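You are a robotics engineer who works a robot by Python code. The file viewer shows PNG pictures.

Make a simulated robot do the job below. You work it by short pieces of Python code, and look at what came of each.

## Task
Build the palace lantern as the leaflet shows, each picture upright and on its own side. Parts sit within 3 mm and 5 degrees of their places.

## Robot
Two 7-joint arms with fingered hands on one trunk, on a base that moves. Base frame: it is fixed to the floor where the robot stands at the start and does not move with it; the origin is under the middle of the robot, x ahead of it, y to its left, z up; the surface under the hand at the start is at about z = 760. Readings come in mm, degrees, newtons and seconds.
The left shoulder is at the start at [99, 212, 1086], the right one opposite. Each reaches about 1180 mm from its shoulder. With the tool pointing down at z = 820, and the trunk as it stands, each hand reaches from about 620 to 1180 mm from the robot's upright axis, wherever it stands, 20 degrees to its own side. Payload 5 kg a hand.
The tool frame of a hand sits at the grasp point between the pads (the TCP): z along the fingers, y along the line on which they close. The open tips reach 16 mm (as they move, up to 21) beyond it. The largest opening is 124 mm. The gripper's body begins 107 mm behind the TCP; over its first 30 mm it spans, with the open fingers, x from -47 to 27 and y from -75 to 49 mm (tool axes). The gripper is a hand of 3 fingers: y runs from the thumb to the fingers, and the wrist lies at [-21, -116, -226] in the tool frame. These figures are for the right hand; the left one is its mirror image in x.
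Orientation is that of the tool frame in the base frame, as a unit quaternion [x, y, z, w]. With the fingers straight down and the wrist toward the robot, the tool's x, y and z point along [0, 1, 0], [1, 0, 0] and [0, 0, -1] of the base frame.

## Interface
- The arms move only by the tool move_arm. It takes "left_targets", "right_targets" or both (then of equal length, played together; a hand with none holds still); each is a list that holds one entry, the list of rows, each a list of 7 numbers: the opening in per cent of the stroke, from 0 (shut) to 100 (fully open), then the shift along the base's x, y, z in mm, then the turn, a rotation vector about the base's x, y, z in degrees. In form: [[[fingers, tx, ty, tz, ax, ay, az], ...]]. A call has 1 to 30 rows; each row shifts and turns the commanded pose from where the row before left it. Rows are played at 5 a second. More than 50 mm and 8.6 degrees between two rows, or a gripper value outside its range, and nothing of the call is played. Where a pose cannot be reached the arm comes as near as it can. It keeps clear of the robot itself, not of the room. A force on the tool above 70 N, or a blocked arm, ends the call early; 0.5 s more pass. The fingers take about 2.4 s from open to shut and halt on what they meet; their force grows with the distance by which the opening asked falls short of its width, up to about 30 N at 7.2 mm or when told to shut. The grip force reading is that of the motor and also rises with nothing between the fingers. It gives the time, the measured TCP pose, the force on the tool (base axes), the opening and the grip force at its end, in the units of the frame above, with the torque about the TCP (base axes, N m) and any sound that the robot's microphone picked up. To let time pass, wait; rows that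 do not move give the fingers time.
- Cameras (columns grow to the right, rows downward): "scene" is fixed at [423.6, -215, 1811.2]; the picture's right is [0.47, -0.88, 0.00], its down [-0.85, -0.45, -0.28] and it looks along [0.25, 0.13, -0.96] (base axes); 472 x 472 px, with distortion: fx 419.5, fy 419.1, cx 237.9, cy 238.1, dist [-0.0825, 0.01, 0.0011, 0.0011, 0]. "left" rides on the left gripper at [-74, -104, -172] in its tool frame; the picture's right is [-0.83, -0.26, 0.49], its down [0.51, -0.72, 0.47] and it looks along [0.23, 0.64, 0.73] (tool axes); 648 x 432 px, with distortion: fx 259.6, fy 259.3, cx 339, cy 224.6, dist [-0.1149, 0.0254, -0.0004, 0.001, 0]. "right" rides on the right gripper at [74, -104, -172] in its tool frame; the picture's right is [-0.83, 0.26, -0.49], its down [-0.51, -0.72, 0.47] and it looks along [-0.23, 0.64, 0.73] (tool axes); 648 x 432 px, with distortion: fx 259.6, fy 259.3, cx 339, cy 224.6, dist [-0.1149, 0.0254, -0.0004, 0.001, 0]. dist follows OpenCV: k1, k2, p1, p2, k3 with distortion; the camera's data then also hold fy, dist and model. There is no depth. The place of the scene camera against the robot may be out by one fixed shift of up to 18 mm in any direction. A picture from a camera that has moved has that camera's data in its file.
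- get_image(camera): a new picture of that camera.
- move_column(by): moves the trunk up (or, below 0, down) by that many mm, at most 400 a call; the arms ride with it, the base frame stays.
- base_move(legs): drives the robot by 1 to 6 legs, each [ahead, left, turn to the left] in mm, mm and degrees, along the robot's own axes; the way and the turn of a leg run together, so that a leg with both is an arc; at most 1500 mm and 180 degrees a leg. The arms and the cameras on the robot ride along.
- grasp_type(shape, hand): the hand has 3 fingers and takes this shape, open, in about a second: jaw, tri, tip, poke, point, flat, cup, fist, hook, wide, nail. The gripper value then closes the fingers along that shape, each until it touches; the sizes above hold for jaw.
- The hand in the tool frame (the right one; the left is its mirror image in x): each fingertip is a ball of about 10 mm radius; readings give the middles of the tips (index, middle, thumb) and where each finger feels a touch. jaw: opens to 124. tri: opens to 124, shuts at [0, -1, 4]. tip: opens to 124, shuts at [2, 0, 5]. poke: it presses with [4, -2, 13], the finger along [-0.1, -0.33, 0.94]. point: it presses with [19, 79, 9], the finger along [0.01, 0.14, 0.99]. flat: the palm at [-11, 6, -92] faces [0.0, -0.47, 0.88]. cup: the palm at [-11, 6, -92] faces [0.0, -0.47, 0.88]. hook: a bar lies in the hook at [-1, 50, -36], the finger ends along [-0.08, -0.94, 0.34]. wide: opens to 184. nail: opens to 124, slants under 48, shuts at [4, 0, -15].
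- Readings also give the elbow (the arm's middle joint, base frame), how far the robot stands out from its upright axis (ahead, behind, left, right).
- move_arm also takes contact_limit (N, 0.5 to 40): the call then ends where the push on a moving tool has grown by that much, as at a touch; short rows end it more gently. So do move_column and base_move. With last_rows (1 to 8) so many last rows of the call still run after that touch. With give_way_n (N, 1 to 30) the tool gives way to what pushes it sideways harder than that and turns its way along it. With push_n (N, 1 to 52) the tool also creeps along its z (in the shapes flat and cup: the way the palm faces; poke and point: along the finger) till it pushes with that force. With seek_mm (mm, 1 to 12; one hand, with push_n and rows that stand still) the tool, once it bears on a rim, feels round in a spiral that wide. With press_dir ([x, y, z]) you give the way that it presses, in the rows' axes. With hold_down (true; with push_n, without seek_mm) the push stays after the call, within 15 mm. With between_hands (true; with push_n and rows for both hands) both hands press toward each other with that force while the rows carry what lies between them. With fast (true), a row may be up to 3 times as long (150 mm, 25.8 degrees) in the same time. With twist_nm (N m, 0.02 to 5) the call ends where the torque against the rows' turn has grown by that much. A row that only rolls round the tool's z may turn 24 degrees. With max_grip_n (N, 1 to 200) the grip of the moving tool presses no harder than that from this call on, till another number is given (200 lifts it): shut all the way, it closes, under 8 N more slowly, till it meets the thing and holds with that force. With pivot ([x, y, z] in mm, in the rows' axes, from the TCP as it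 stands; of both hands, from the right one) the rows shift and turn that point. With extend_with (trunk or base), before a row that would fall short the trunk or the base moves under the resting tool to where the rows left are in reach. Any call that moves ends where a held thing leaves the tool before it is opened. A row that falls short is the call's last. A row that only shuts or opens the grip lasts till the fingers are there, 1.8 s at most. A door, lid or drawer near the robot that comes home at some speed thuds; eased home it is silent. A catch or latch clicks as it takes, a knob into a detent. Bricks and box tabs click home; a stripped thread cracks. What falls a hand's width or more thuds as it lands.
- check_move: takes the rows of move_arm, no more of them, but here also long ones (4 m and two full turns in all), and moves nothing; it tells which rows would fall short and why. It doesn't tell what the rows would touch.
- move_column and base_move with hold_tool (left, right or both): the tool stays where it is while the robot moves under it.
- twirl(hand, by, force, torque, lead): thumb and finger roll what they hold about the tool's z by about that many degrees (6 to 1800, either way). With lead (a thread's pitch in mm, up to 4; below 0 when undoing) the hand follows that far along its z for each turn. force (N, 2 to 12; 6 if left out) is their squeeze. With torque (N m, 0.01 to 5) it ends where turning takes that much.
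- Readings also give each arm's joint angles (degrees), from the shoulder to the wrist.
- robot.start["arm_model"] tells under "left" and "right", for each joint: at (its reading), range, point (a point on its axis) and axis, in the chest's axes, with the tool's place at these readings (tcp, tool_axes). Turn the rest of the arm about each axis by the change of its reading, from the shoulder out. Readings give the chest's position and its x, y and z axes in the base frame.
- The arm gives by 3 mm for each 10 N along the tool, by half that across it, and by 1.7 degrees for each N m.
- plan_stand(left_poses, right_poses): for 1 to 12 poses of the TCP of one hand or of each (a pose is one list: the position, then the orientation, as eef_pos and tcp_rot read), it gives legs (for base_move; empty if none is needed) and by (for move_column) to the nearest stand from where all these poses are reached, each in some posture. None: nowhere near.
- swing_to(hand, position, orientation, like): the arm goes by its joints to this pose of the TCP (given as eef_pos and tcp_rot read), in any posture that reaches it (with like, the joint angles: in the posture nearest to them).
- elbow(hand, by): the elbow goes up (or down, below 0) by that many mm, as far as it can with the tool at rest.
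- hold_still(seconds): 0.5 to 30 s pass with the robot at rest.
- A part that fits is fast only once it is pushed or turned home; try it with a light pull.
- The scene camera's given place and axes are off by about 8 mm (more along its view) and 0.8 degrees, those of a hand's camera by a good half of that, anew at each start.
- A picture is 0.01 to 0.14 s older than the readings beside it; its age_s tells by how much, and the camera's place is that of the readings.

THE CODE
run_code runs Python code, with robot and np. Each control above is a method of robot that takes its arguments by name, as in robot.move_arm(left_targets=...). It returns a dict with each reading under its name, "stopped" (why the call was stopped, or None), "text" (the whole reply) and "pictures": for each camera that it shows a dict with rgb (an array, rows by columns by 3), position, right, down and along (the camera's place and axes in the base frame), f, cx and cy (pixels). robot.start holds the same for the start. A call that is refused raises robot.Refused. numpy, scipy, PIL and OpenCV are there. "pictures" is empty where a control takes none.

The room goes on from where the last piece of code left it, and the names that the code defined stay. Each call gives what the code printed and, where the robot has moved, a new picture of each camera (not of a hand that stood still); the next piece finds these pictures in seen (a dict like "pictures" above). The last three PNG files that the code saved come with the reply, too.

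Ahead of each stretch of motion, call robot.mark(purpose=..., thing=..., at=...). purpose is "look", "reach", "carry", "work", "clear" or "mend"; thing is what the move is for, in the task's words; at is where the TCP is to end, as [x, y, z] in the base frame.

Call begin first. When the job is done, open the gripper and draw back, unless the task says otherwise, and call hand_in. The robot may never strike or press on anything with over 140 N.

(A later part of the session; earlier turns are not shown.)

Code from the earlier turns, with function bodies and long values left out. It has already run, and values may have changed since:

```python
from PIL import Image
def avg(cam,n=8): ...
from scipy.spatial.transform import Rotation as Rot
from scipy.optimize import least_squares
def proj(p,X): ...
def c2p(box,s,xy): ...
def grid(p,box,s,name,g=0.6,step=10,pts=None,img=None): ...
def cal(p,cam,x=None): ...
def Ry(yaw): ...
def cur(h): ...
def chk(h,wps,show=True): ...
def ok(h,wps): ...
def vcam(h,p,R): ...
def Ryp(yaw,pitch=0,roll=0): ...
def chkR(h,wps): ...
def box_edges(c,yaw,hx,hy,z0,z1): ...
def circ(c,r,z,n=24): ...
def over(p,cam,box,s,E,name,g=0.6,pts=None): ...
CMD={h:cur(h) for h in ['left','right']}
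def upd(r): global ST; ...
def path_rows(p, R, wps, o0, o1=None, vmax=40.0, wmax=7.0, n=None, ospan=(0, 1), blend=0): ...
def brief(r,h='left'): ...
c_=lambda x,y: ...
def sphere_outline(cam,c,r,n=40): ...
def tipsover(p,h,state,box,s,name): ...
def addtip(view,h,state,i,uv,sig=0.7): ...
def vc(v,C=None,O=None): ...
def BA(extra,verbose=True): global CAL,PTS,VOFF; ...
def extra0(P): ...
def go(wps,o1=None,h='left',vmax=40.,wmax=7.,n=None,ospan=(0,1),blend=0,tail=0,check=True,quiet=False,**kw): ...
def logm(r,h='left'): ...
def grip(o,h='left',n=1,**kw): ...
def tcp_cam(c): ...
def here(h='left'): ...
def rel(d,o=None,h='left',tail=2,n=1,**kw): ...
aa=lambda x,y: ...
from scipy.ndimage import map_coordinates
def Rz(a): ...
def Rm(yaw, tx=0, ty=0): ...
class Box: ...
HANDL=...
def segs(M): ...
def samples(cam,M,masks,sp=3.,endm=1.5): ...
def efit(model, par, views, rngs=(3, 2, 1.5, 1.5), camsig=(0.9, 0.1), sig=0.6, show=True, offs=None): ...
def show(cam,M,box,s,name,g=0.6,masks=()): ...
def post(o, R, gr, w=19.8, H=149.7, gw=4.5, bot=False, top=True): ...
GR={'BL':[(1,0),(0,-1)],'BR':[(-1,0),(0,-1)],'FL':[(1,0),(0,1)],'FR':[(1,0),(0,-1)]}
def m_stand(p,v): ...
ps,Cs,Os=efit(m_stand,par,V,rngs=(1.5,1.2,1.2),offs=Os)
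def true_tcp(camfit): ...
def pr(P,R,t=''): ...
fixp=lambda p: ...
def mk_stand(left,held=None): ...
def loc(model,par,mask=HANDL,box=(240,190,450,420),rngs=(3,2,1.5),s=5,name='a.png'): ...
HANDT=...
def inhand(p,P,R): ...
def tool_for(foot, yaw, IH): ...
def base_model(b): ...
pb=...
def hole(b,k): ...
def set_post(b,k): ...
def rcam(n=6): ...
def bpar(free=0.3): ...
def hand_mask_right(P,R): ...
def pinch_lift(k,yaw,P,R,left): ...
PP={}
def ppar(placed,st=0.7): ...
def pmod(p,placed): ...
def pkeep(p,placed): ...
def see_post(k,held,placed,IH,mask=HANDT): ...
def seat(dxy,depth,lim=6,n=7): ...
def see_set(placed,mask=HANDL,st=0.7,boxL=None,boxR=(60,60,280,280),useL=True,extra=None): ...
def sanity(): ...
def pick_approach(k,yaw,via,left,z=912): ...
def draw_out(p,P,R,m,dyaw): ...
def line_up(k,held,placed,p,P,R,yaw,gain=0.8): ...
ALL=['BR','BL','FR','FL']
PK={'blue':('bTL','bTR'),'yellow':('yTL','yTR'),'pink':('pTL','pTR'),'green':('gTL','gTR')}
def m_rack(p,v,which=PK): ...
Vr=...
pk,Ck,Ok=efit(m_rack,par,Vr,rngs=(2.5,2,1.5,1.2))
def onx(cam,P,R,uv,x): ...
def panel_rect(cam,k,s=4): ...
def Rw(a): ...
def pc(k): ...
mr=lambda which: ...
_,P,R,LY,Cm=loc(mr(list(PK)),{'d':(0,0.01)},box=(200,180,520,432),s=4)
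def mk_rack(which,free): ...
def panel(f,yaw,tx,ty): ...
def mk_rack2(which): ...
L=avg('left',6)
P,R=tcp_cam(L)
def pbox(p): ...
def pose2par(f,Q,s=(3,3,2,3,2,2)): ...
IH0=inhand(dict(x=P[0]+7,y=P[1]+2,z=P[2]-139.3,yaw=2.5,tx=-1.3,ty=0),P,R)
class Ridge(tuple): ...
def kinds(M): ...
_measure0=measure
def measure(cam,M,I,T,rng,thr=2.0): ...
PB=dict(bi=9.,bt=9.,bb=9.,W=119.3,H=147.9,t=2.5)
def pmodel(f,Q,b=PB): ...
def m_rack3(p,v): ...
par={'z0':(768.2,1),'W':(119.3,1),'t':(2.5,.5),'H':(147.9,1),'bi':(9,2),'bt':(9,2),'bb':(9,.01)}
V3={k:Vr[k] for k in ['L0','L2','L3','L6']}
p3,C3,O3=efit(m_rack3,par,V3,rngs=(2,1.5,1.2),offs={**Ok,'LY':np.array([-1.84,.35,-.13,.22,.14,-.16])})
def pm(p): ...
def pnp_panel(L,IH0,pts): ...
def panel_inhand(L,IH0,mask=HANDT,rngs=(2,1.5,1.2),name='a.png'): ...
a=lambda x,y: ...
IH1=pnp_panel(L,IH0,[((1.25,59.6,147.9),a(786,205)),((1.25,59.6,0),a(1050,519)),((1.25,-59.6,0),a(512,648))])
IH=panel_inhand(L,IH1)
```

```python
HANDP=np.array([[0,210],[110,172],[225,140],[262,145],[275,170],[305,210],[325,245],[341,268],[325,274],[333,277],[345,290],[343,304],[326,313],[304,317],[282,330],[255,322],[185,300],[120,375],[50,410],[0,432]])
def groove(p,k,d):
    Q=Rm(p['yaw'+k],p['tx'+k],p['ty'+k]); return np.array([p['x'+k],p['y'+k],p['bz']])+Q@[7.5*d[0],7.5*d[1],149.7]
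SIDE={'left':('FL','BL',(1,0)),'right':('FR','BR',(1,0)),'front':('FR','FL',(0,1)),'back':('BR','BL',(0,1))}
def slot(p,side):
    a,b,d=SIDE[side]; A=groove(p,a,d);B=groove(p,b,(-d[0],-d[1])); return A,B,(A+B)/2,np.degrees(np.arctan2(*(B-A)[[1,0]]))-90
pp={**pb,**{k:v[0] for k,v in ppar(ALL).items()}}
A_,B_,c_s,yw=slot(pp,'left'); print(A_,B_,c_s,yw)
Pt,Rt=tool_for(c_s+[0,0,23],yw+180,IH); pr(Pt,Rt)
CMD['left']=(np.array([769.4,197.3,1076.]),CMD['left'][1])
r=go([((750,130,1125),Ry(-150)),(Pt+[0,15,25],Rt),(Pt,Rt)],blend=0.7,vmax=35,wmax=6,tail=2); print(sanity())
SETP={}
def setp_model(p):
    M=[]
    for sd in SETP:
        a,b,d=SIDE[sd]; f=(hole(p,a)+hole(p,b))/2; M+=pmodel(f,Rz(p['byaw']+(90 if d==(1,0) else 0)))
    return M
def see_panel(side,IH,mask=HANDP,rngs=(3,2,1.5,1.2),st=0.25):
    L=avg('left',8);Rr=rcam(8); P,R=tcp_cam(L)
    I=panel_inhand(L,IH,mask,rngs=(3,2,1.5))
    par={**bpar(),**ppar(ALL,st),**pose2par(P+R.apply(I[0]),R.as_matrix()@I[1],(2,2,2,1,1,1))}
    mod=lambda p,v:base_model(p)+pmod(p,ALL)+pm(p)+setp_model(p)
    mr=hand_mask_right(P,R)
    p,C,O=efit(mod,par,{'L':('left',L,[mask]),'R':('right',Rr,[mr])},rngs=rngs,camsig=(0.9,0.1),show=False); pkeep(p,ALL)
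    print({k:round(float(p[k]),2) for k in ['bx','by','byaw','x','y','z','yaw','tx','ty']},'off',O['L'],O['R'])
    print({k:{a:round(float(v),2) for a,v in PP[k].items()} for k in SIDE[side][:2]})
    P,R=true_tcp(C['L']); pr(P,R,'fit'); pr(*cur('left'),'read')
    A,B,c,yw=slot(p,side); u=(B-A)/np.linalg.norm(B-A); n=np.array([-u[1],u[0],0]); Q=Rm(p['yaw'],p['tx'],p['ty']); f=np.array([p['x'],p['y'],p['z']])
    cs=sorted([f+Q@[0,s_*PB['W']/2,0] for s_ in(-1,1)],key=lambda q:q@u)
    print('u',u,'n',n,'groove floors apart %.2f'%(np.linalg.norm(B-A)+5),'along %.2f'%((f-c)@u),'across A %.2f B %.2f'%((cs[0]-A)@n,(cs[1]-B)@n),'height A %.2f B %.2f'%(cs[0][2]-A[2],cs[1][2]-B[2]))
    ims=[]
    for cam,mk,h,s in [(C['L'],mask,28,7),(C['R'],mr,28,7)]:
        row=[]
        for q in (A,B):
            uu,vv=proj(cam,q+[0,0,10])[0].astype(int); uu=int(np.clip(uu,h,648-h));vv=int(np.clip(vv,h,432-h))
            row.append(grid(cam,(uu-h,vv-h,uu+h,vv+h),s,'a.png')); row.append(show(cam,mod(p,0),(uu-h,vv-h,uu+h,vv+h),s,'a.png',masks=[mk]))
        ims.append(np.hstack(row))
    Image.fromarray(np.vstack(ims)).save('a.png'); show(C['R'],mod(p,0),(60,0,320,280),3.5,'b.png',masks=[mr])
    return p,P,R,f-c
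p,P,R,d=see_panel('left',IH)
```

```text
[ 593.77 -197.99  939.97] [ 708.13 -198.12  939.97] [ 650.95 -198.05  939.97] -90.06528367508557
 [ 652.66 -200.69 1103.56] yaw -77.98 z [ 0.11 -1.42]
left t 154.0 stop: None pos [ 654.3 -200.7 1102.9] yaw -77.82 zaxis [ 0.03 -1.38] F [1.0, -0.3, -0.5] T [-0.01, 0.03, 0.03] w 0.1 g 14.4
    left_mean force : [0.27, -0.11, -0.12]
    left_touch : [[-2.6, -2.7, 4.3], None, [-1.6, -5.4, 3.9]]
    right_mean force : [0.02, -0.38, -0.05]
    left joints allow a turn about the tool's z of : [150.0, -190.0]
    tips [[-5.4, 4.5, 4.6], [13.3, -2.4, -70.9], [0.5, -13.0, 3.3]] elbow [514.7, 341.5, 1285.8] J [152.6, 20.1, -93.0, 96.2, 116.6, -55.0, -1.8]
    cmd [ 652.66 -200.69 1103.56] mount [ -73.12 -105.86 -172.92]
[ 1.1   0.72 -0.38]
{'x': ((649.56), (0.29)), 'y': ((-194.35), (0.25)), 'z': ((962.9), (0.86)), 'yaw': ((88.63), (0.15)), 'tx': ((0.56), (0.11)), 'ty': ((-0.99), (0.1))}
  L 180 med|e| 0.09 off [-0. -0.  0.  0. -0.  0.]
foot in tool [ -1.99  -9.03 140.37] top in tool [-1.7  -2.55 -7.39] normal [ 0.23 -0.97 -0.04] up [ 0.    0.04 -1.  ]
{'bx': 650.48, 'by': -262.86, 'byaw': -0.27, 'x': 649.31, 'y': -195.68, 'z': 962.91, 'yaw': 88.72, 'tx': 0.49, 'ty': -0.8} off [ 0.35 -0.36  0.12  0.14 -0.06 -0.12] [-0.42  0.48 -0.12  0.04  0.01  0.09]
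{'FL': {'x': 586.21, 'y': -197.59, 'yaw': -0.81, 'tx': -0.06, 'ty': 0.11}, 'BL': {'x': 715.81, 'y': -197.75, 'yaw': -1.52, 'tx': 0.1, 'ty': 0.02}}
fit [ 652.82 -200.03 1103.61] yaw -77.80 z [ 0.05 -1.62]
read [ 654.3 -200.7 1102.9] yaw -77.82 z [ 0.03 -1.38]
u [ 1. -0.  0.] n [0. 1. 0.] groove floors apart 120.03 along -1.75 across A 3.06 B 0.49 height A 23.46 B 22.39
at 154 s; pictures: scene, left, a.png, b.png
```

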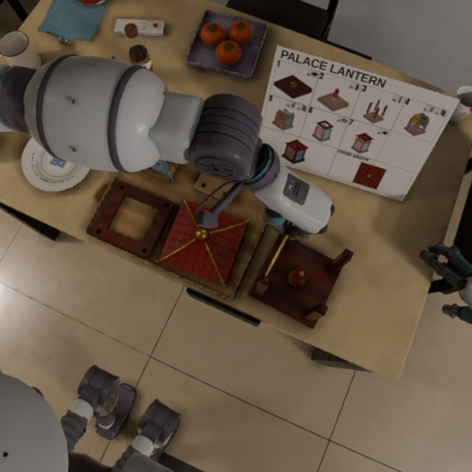

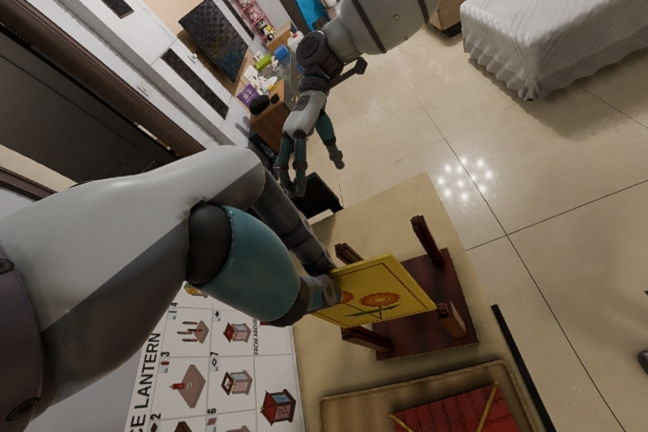

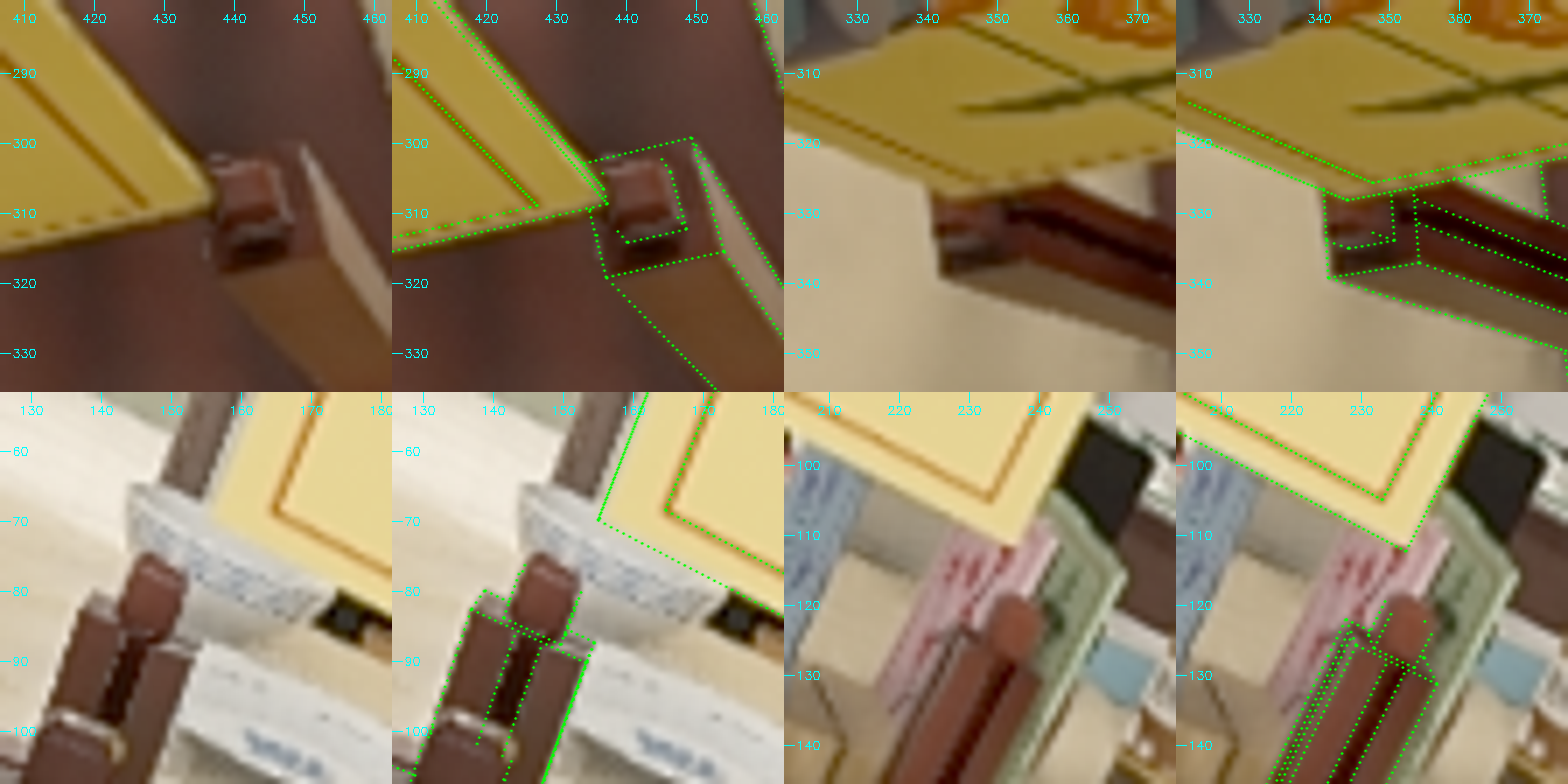

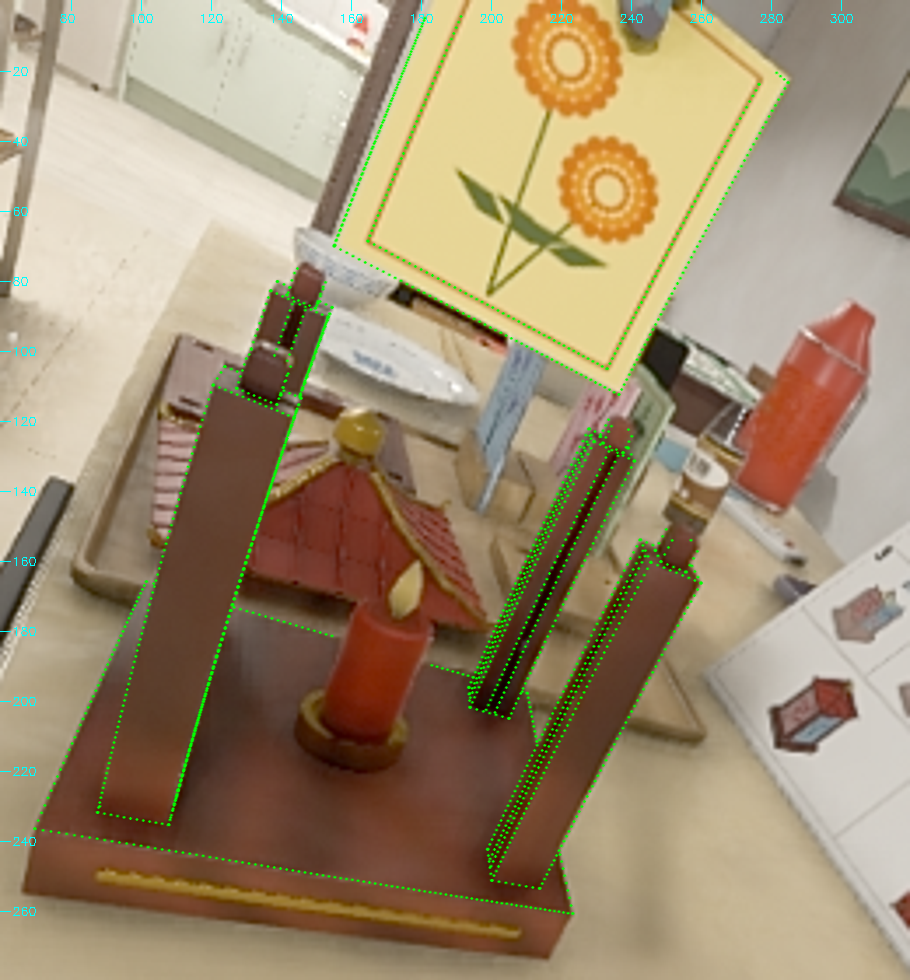

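```python
def panel_to(side,p,P,R,h,gain=0.85,n=3,**kw):
    IH=inhand(p,P,R); A,B,c,yw=slot(p,side); yw=yw+180*np.round((p['yaw']-yw)/180)
    Pt,Rt=tool_for(c+[0,0,h],yw,IH); CMD['left']=(P,R)
    Rt=Rot.from_rotvec(gain*(Rt*R.inv()).as_rotvec())*R; z=Pt[2]; Pt=P+gain*(Pt-P); Pt[2]=z
    print('move',Pt-P,np.degrees((Rt*R.inv()).as_rotvec()))
    mid=Pt.copy(); mid[2]=P[2]+0.3*(Pt[2]-P[2])
    rows=path_rows(P,R,[(mid,Rt)],0,0,n=2)+path_rows(mid,Rt,[(Pt,Rt)],0,0,n=n-1)+[[0.,0,0,0,0,0,0]]
    r=upd(robot.move_arm(left_targets=[rows],**kw)); CMD['left']=(Pt,Rt); print('stop',r['stopped'],r['left_wrist_force'],r.get('heard'))
    return see_panel(side,IH)
p,P,R,d=panel_to('left',p,P,R,14)
```

```text
move [ 0.5   0.2  -8.86] [-0.68 -0.43  1.05]
stop None [-0.3, 0.2, -0.4] None
{'x': ((648.09), (0.3)), 'y': ((-196.97), (0.25)), 'z': ((952.66), (0.86)), 'yaw': ((89.64), (0.15)), 'tx': ((0.4), (0.11)), 'ty': ((-0.48), (0.1))}
  L 180 med|e| 0.10 off [ 0.  0.  0. -0.  0. -0.]
foot in tool [ -2.03  -9.12 140.3 ] top in tool [-1.76 -2.57 -7.45] normal [ 0.23 -0.97 -0.04] up [ 0.    0.04 -1.  ]
{'bx': 650.51, 'by': -262.84, 'byaw': -0.22, 'x': 648.47, 'y': -196.81, 'z': 953.01, 'yaw': 89.68, 'tx': 0.28, 'ty': -0.42} off [-0.    0.2  -0.36  0.02 -0.08  0.  ] [-0.55  0.05  0.17 -0.01 -0.01  0.07]
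{'FL': {'x': 586.28, 'y': -197.68, 'yaw': -0.65, 'tx': -0.03, 'ty': 0.1}, 'BL': {'x': 715.77, 'y': -197.85, 'yaw': -1.44, 'tx': 0.11, 'ty': -0.05}}
fit [ 651.61 -200.26 1093.53] yaw -76.79 z [ 0.35 -2.02]
read [ 653.6 -200.4 1093.7] yaw -76.79 z [ 0.45 -1.91]
u [ 1. -0.  0.] n [0. 1. 0.] groove floors apart 119.87 along -2.66 across A 1.00 B 0.64 height A 13.32 B 12.73
at 155 s; pictures: scene, left, a.png, b.png
```

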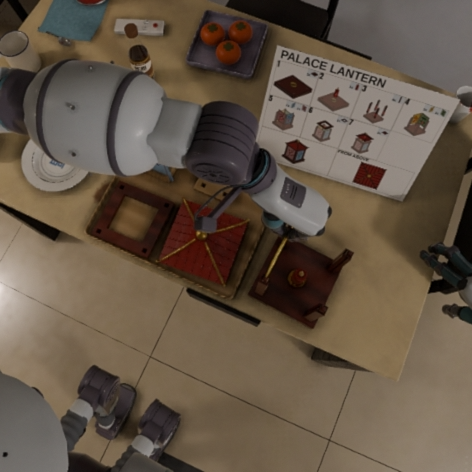

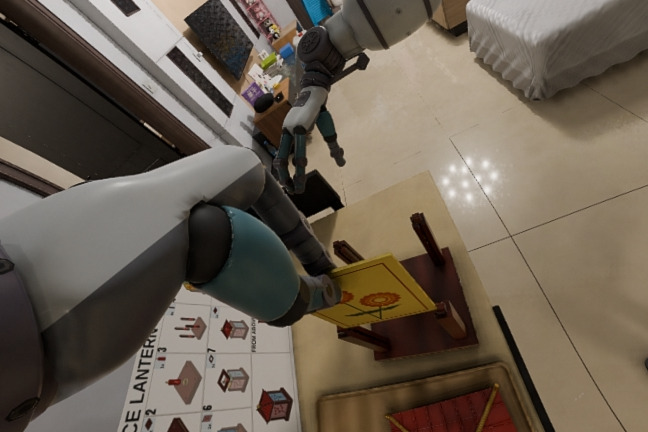

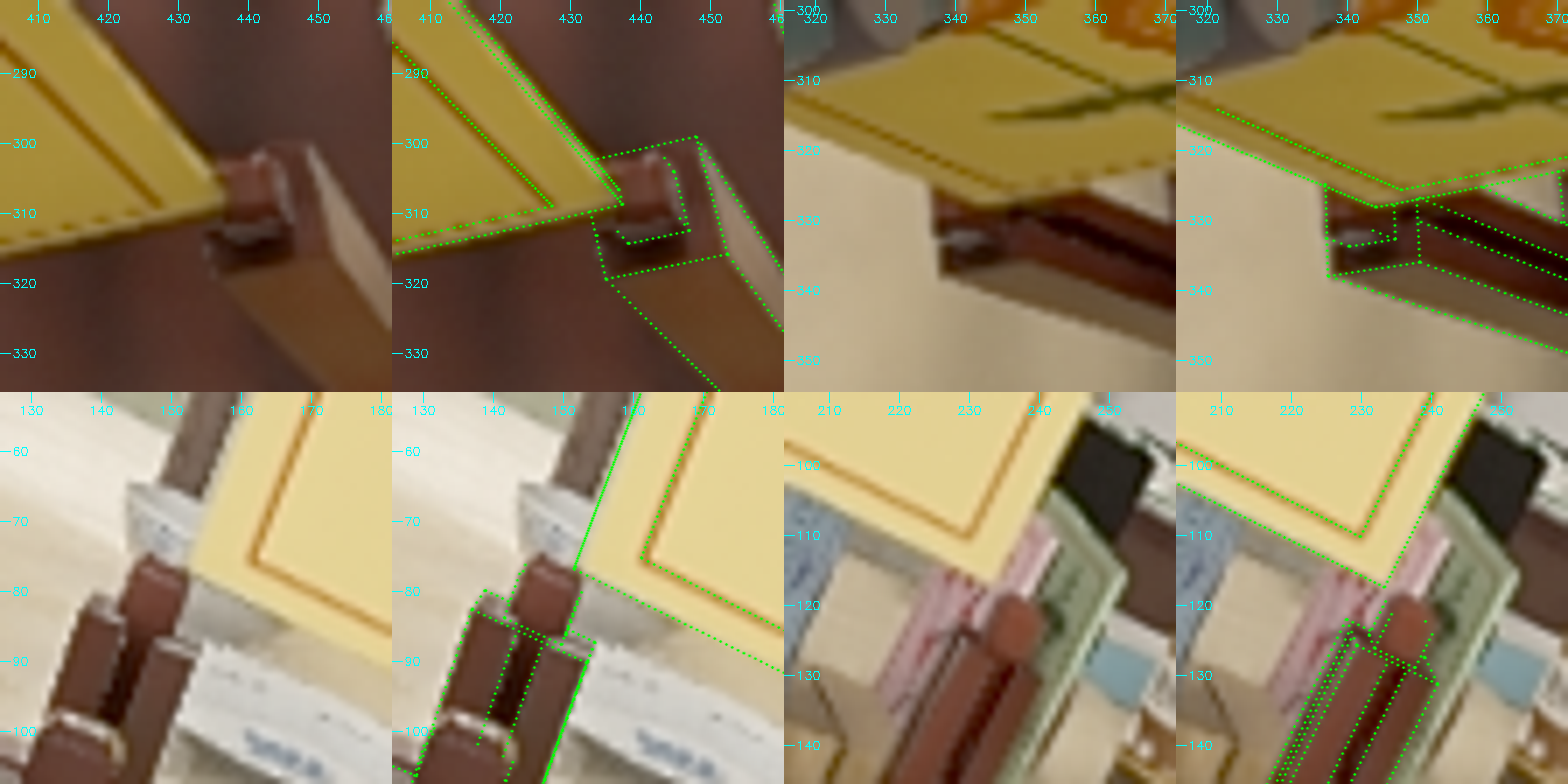

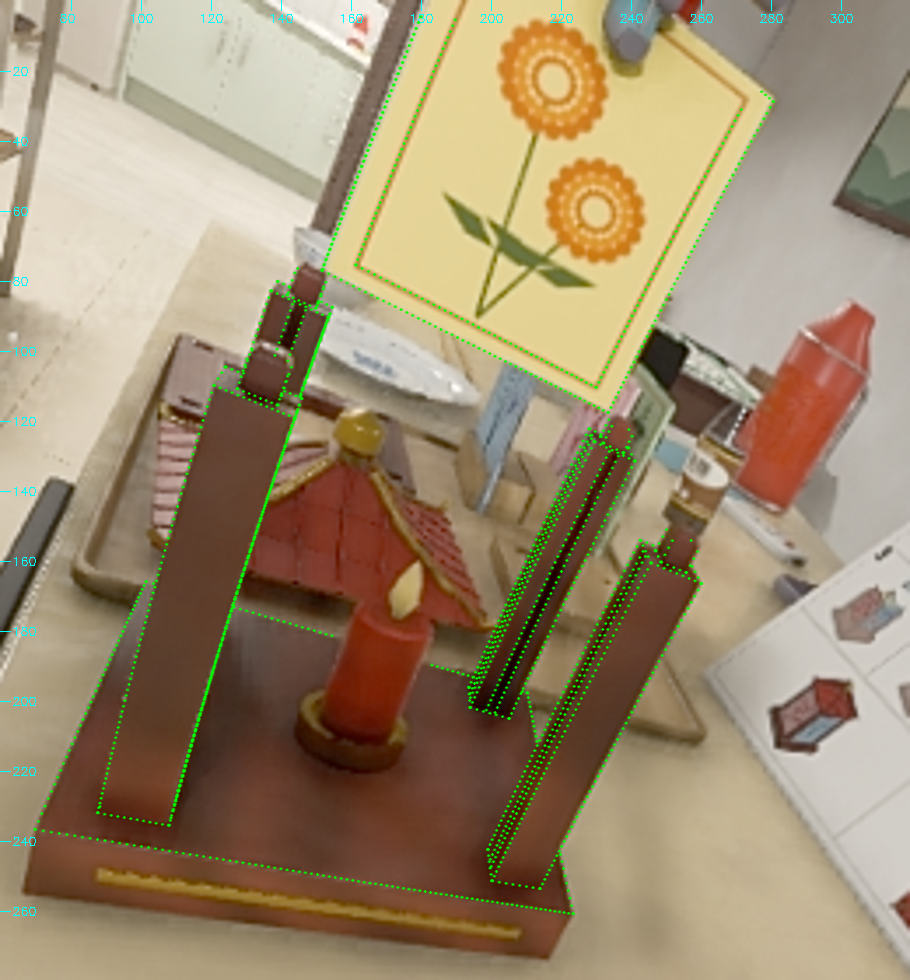

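```python
def nudge(side,p,P,R,d,dz,n=3,rot=(0,0,0),**kw):
    IH=inhand(p,P,R)
    rows=[[0.,float(d[0]),float(d[1]),0,*map(float,rot)],[0.,0,0,0,0,0,0]]+[[0.,0,0,float(dz)/n,0,0,0]]*n+[[0.,0,0,0,0,0,0]]
    r=upd(robot.move_arm(left_targets=[rows],**kw)); print('stop',r['stopped'],r['left_wrist_force'],r.get('heard'))
    return see_panel(side,IH)
p,P,R,d=nudge('left',p,P,R,(2.6,-0.6),-10,contact_limit=2.5)
```

```text
stop None [-0.9, -0.2, -1.2] None
{'x': ((650.05), (0.3)), 'y': ((-199.14), (0.25)), 'z': ((944.21), (0.86)), 'yaw': ((89.5), (0.15)), 'tx': ((0.3), (0.11)), 'ty': ((-0.5), (0.1))}
  L 180 med|e| 0.09 off [ 0. -0. -0.  0.  0. -0.]
foot in tool [ -1.87  -9.1  140.31] top in tool [-1.72 -2.57 -7.45] normal [ 0.23 -0.97 -0.04] up [ 0.    0.04 -1.  ]
{'bx': 650.48, 'by': -262.93, 'byaw': -0.26, 'x': 650.64, 'y': -198.73, 'z': 943.78, 'yaw': 89.67, 'tx': 0.11, 'ty': -0.37} off [ 0.21  1.02 -0.39  0.06 -0.08 -0.08] [-0.25  0.48 -0.39  0.02  0.01  0.09]
{'FL': {'x': 586.26, 'y': -197.64, 'yaw': -0.9, 'tx': -0.07, 'ty': 0.19}, 'BL': {'x': 715.84, 'y': -197.88, 'yaw': -1.44, 'tx': 0.12, 'ty': -0.03}}
fit [ 653.27 -201.93 1084.61] yaw -76.88 z [ 0.35 -2.06]
read [ 653.7 -202.9 1084.7] yaw -76.90 z [ 0.21 -1.82]
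u [ 1. -0.  0.] n [0. 1. 0.] groove floors apart 120.10 along -0.48 across A -1.13 B -1.29 height A 3.92 B 3.68
at 157 s; pictures: scene, left, a.png, b.png
```

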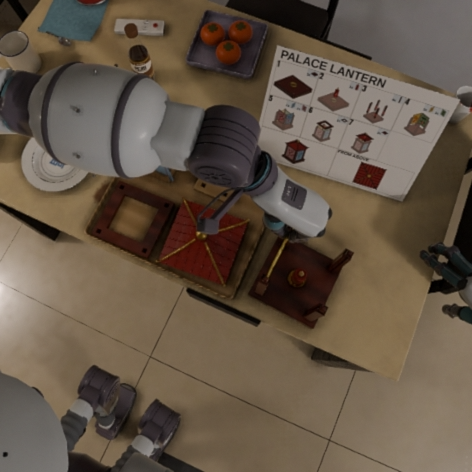

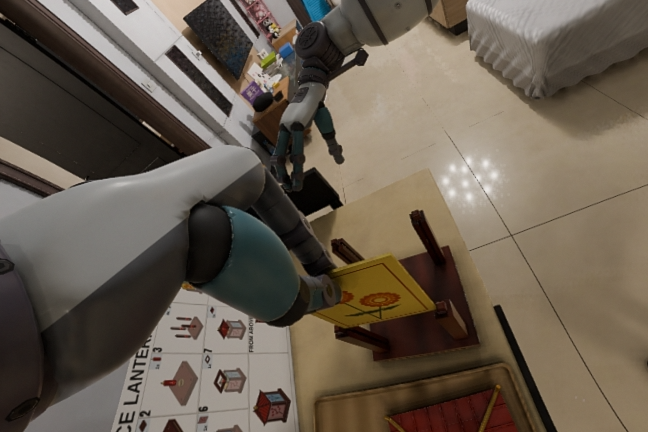

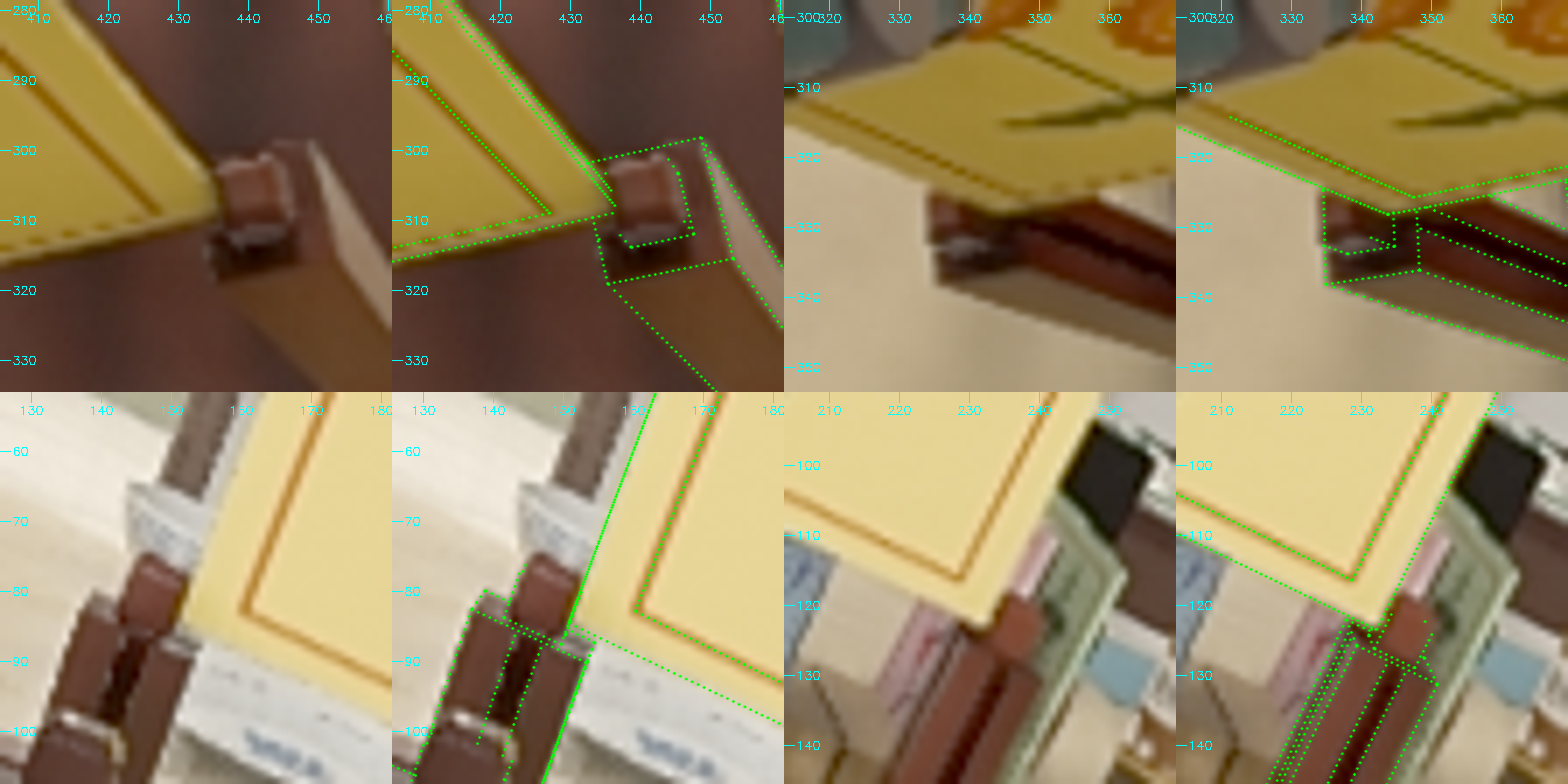

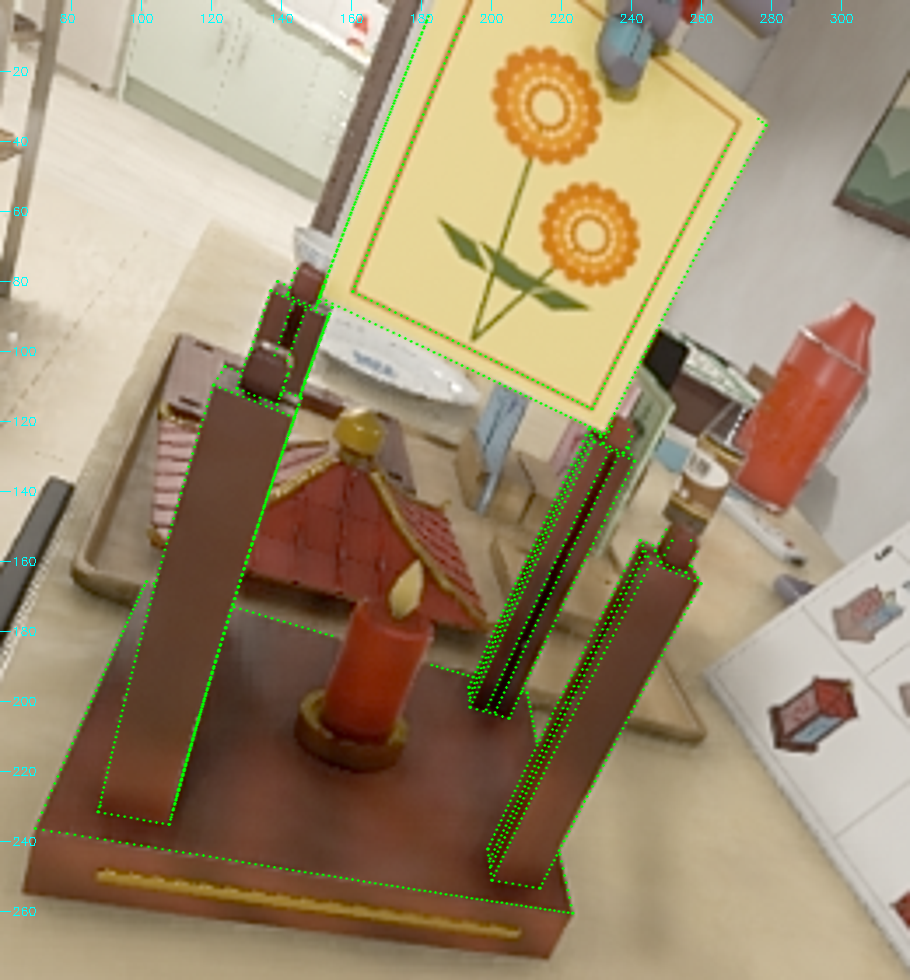

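```python
p,P,R,d=nudge('left',p,P,R,(0.5,1.1),-2.2,n=1,contact_limit=2.5)
```

```text
stop None [0.2, 0.4, 0.1] None
{'x': ((650.31), (0.29)), 'y': ((-195.43), (0.25)), 'z': ((942.41), (0.85)), 'yaw': ((89.73), (0.14)), 'tx': ((0.6), (0.11)), 'ty': ((-0.59), (0.1))}
  L 179 med|e| 0.09 off [-0.  0.  0. -0. -0.  0.]
foot in tool [ -2.44  -9.34 140.4 ] top in tool [-1.62 -2.5  -7.34] normal [ 0.23 -0.97 -0.04] up [ 0.01  0.05 -1.  ]
{'bx': 650.46, 'by': -262.9, 'byaw': -0.19, 'x': 651.52, 'y': -196.24, 'z': 942.22, 'yaw': 89.77, 'tx': 0.38, 'ty': -0.41} off [-0.33  0.6   0.2   0.17 -0.08  0.02] [-0.17  0.61 -0.3   0.08  0.    0.06]
{'FL': {'x': 586.24, 'y': -197.67, 'yaw': -0.93, 'tx': -0.13, 'ty': 0.19}, 'BL': {'x': 715.82, 'y': -197.81, 'yaw': -1.36, 'tx': 0.07, 'ty': -0.0}}
fit [ 654.7  -199.51 1083.14] yaw -76.81 z [ 0.38 -2.08]
read [ 656.6 -199.3 1084.6] yaw -76.90 z [ 0.21 -1.82]
u [ 1. -0. -0.] n [0. 1. 0.] groove floors apart 120.12 along 0.57 across A 1.28 B 1.17 height A 2.63 B 1.84
at 158 s; pictures: scene, a.png, b.png
```

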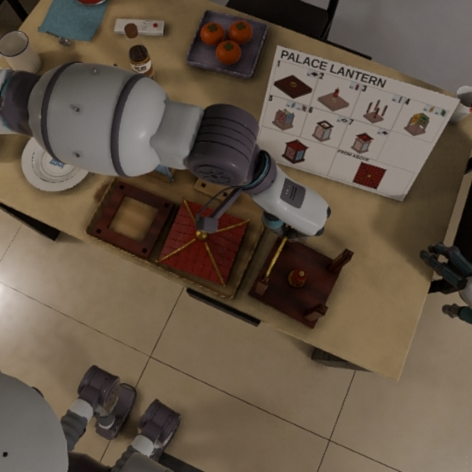

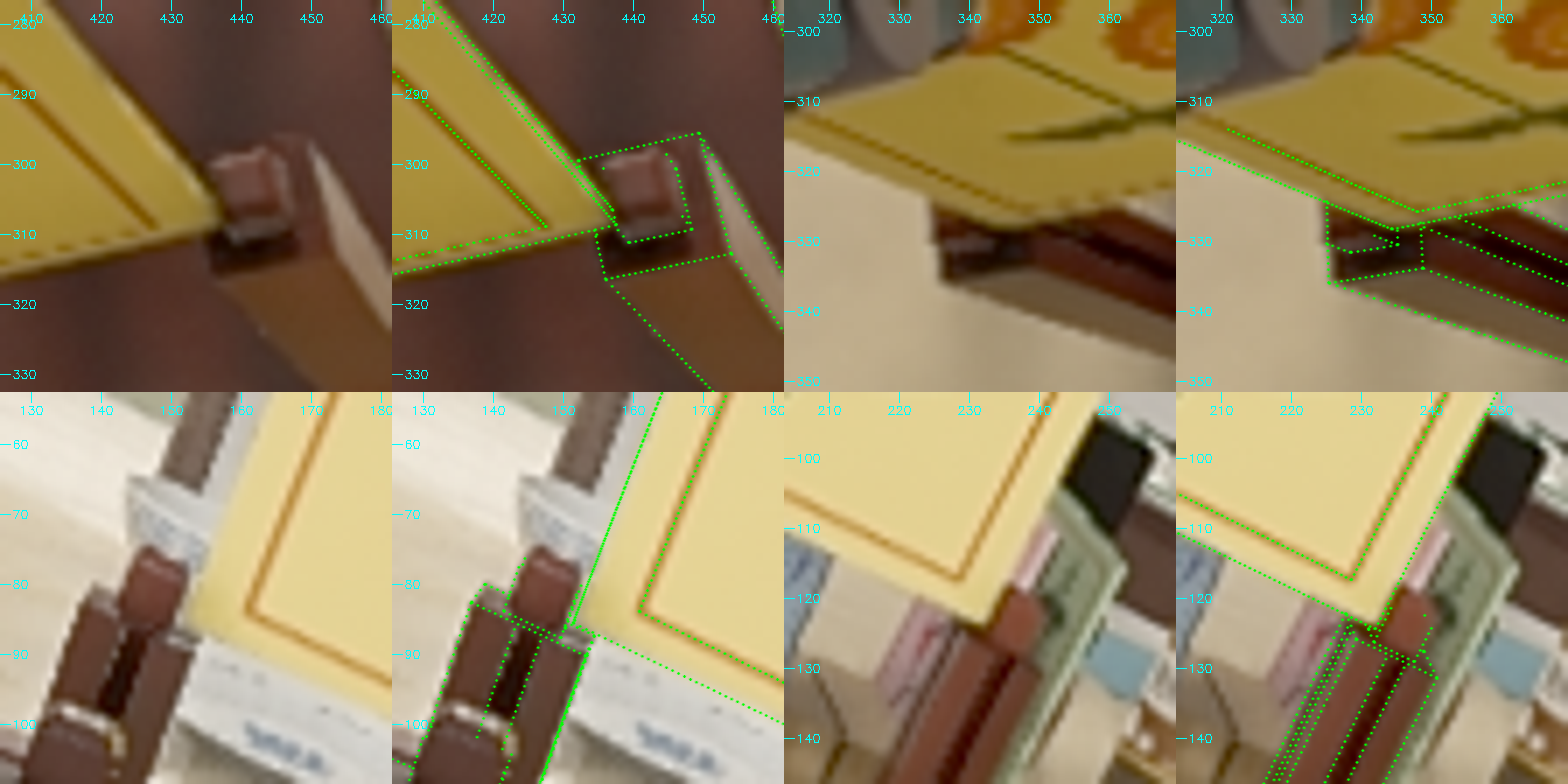

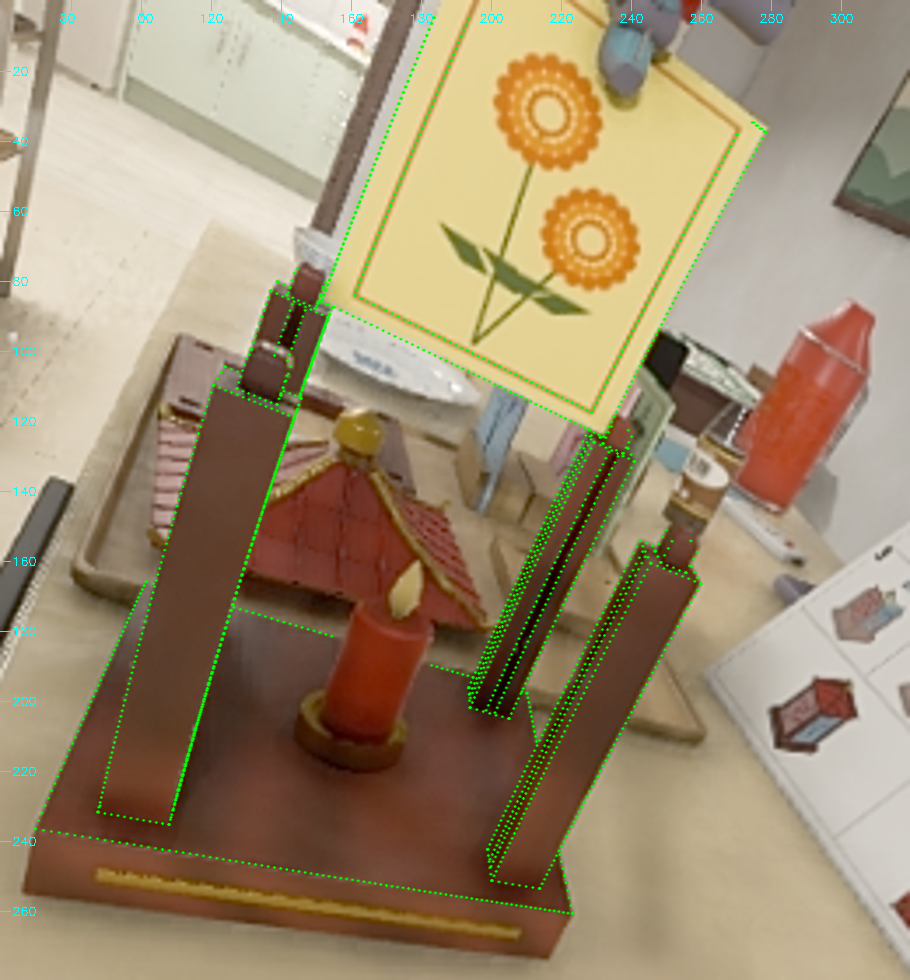

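```python
p,P,R,d=nudge('left',p,P,R,(-0.4,-0.9),-8,n=5,contact_limit=2)
```

```text
stop None [0.2, -0.8, -0.1] None
{'x': ((650.96), (0.31)), 'y': ((-197.43), (0.26)), 'z': ((932.35), (0.87)), 'yaw': ((89.64), (0.15)), 'tx': ((0.32), (0.11)), 'ty': ((-0.55), (0.1))}
  L 176 med|e| 0.08 off [ 0.  0.  0. -0.  0. -0.]
foot in tool [ -1.9   -9.14 140.27] top in tool [-1.76 -2.57 -7.48] normal [ 0.23 -0.97 -0.04] up [ 0.    0.04 -1.  ]
{'bx': 650.57, 'by': -262.88, 'byaw': -0.22, 'x': 650.6, 'y': -197.59, 'z': 932.86, 'yaw': 89.68, 'tx': 0.17, 'ty': -0.4} off [ 0.36  0.14 -0.96  0.13 -0.03 -0.02] [ 0.02  0.86 -0.24  0.07  0.    0.09]
{'FL': {'x': 586.26, 'y': -197.66, 'yaw': -0.85, 'tx': -0.07, 'ty': 0.17}, 'BL': {'x': 715.9, 'y': -197.84, 'yaw': -1.23, 'tx': 0.04, 'ty': -0.04}}
fit [ 653.44 -200.95 1073.5 ] yaw -76.81 z [ 0.32 -2.05]
read [ 653.5 -200.7 1074.8] yaw -76.90 z [ 0.21 -1.82]
u [ 1. -0. -0.] n [0. 1. 0.] groove floors apart 119.95 along -0.43 across A 0.06 B -0.14 height A -6.94 B -7.29
at 160 s; pictures: scene, left, a.png, b.png
```

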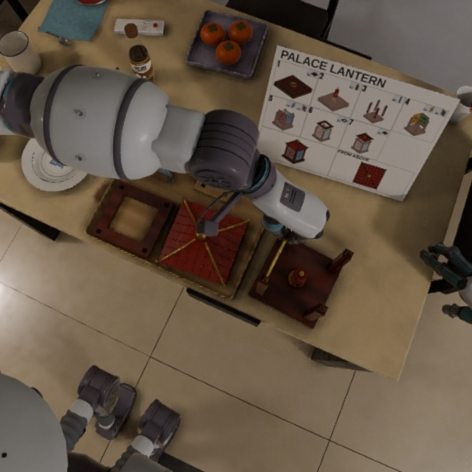

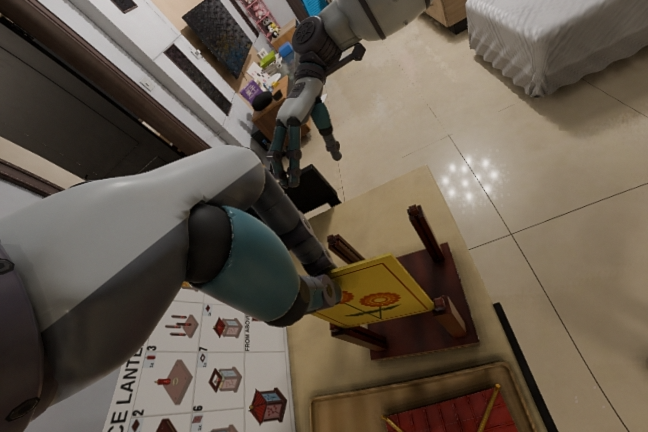

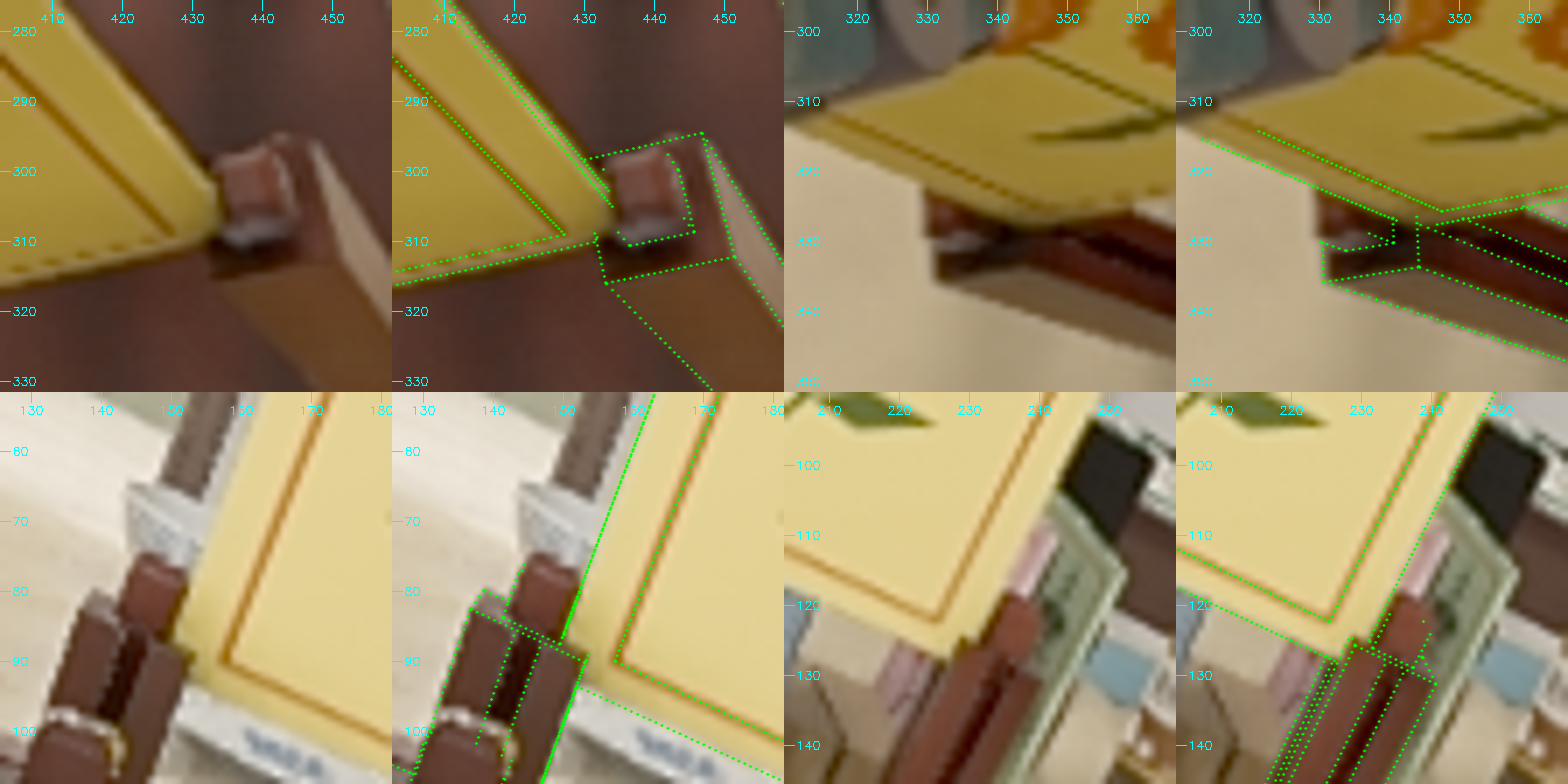

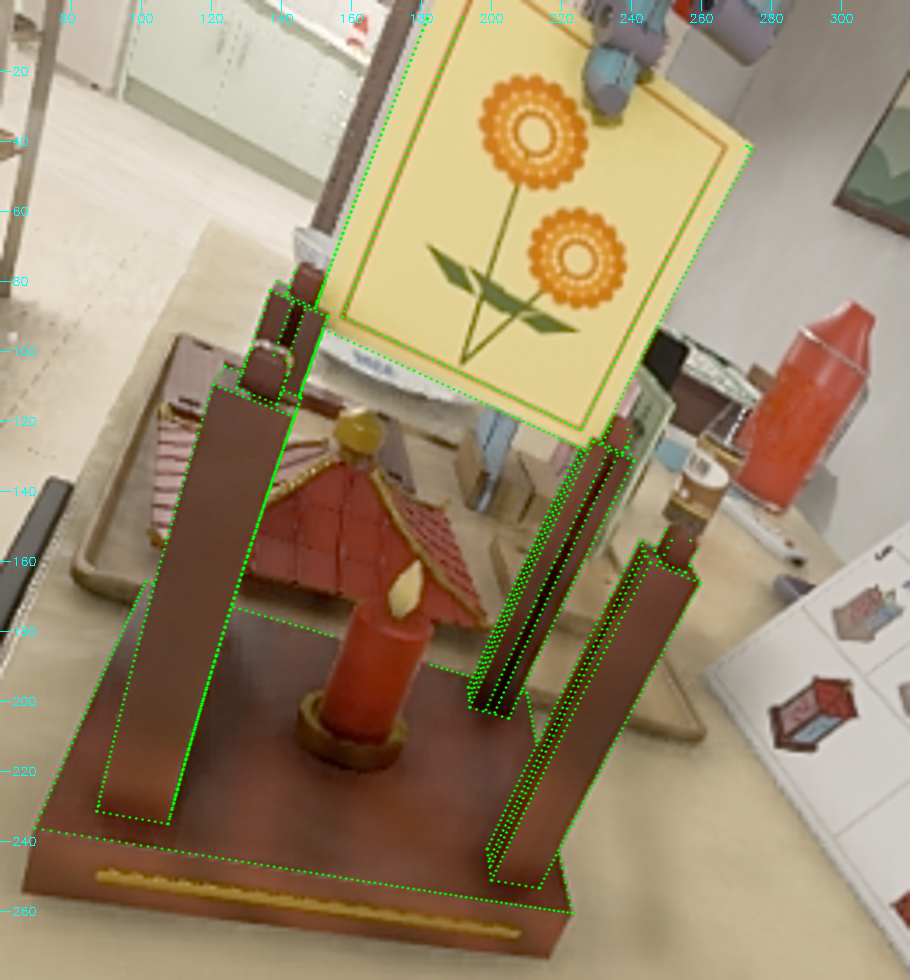

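```python
def slide(side,p,P,R,lim=4.5):
    IH=inhand(p,P,R); a,b,d=SIDE[side]; A,B,c,yw=slot(p,side); yw=yw+180*np.round((p['yaw']-yw)/180)
    f=(hole(p,a)+hole(p,b))/2; f[:2]=(f[:2]+c[:2])/2
    Pm,Rm_=tool_for(np.r_[c[:2],p['z']-20],yw,IH); Pt,Rt=tool_for(f+[0,0,6],yw,IH); CMD['left']=(P,R)
    robot.mark(purpose='work',thing=NAME[side]+' panel',at=(Pt-[0,0,6]).tolist())
    rows=path_rows(P,R,[(Pm,Rm_)],0,0,n=4)+path_rows(Pm,Rm_,[(Pt,Rt)],0,0,vmax=8)+[[0.,0,0,-2.2,0,0,0]]*4+[[0.,0,0,0,0,0,0]]*2
    r=upd(robot.move_arm(left_targets=[rows],contact_limit=lim)); brief(r); return IH
NAME={'left':'yellow','back':'green','front':'pink','right':'blue'}
IH=slide('left',p,P,R)
p,P,R,d=see_panel('left',IH)
```

```text
left t 166.7 stop: None pos [ 654.7 -200.3  931.4] yaw -76.79 zaxis [ 0.62 -2.35] F [0.2, -0.1, 2.4] T [-0.01, 0.03, 0.02] w 0.1 g 14.0
    left_mean force : [0.81, 0.23, 2.31]
    left_touch : [[-3.7, -2.1, 4.6], None, [-1.8, -4.8, 4.4]]
    right_mean force : [-0.15, -0.25, -0.25]
    left joints allow a turn about the tool's z of : [170.0, -190.0]
    tips [[-5.4, 4.5, 4.6], [13.3, -2.4, -70.9], [0.5, -13.0, 3.3]] elbow [535.7, 348.8, 1223.5] J [145.3, 20.9, -103.5, 104.4, 102.5, -40.3, 4.9]
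{'x': ((649.69), (0.85)), 'y': ((-196.34), (0.39)), 'z': ((790.02), (1.27)), 'yaw': ((89.02), (0.17)), 'tx': ((1.39), (0.27)), 'ty': ((-0.52), (0.15))}
  L 112 med|e| 0.09 off [-0. -0. -0.  0. -0.  0.]
foot in tool [ -3.78 -10.15 140.98] top in tool [-0.73 -1.75 -6.65] normal [ 0.24 -0.97 -0.05] up [ 0.02  0.06 -1.  ]
{'bx': 650.58, 'by': -262.74, 'byaw': -0.26, 'x': 650.83, 'y': -196.9, 'z': 790.91, 'yaw': 89.56, 'tx': 0.21, 'ty': -0.24} off [ 0.9  -0.04  0.5   0.11 -0.04 -0.03] [-0.74  0.22  0.27  0.02  0.01  0.07]
{'FL': {'x': 586.36, 'y': -197.69, 'yaw': -1.19, 'tx': -0.05, 'ty': 0.04}, 'BL': {'x': 715.88, 'y': -197.99, 'yaw': -1.43, 'tx': 0.05, 'ty': -0.04}}
fit [ 653.85 -200.16  930.72] yaw -76.88 z [ 0.52 -2.49]
read [ 654.7 -200.3  931.4] yaw -76.79 z [ 0.62 -2.35]
u [ 1. -0.  0.] n [0. 1. 0.] groove floors apart 119.77 along -0.30 across A 1.30 B 0.55 height A -148.84 B -149.29
at 167 s; pictures: scene, left, a.png, b.png
```

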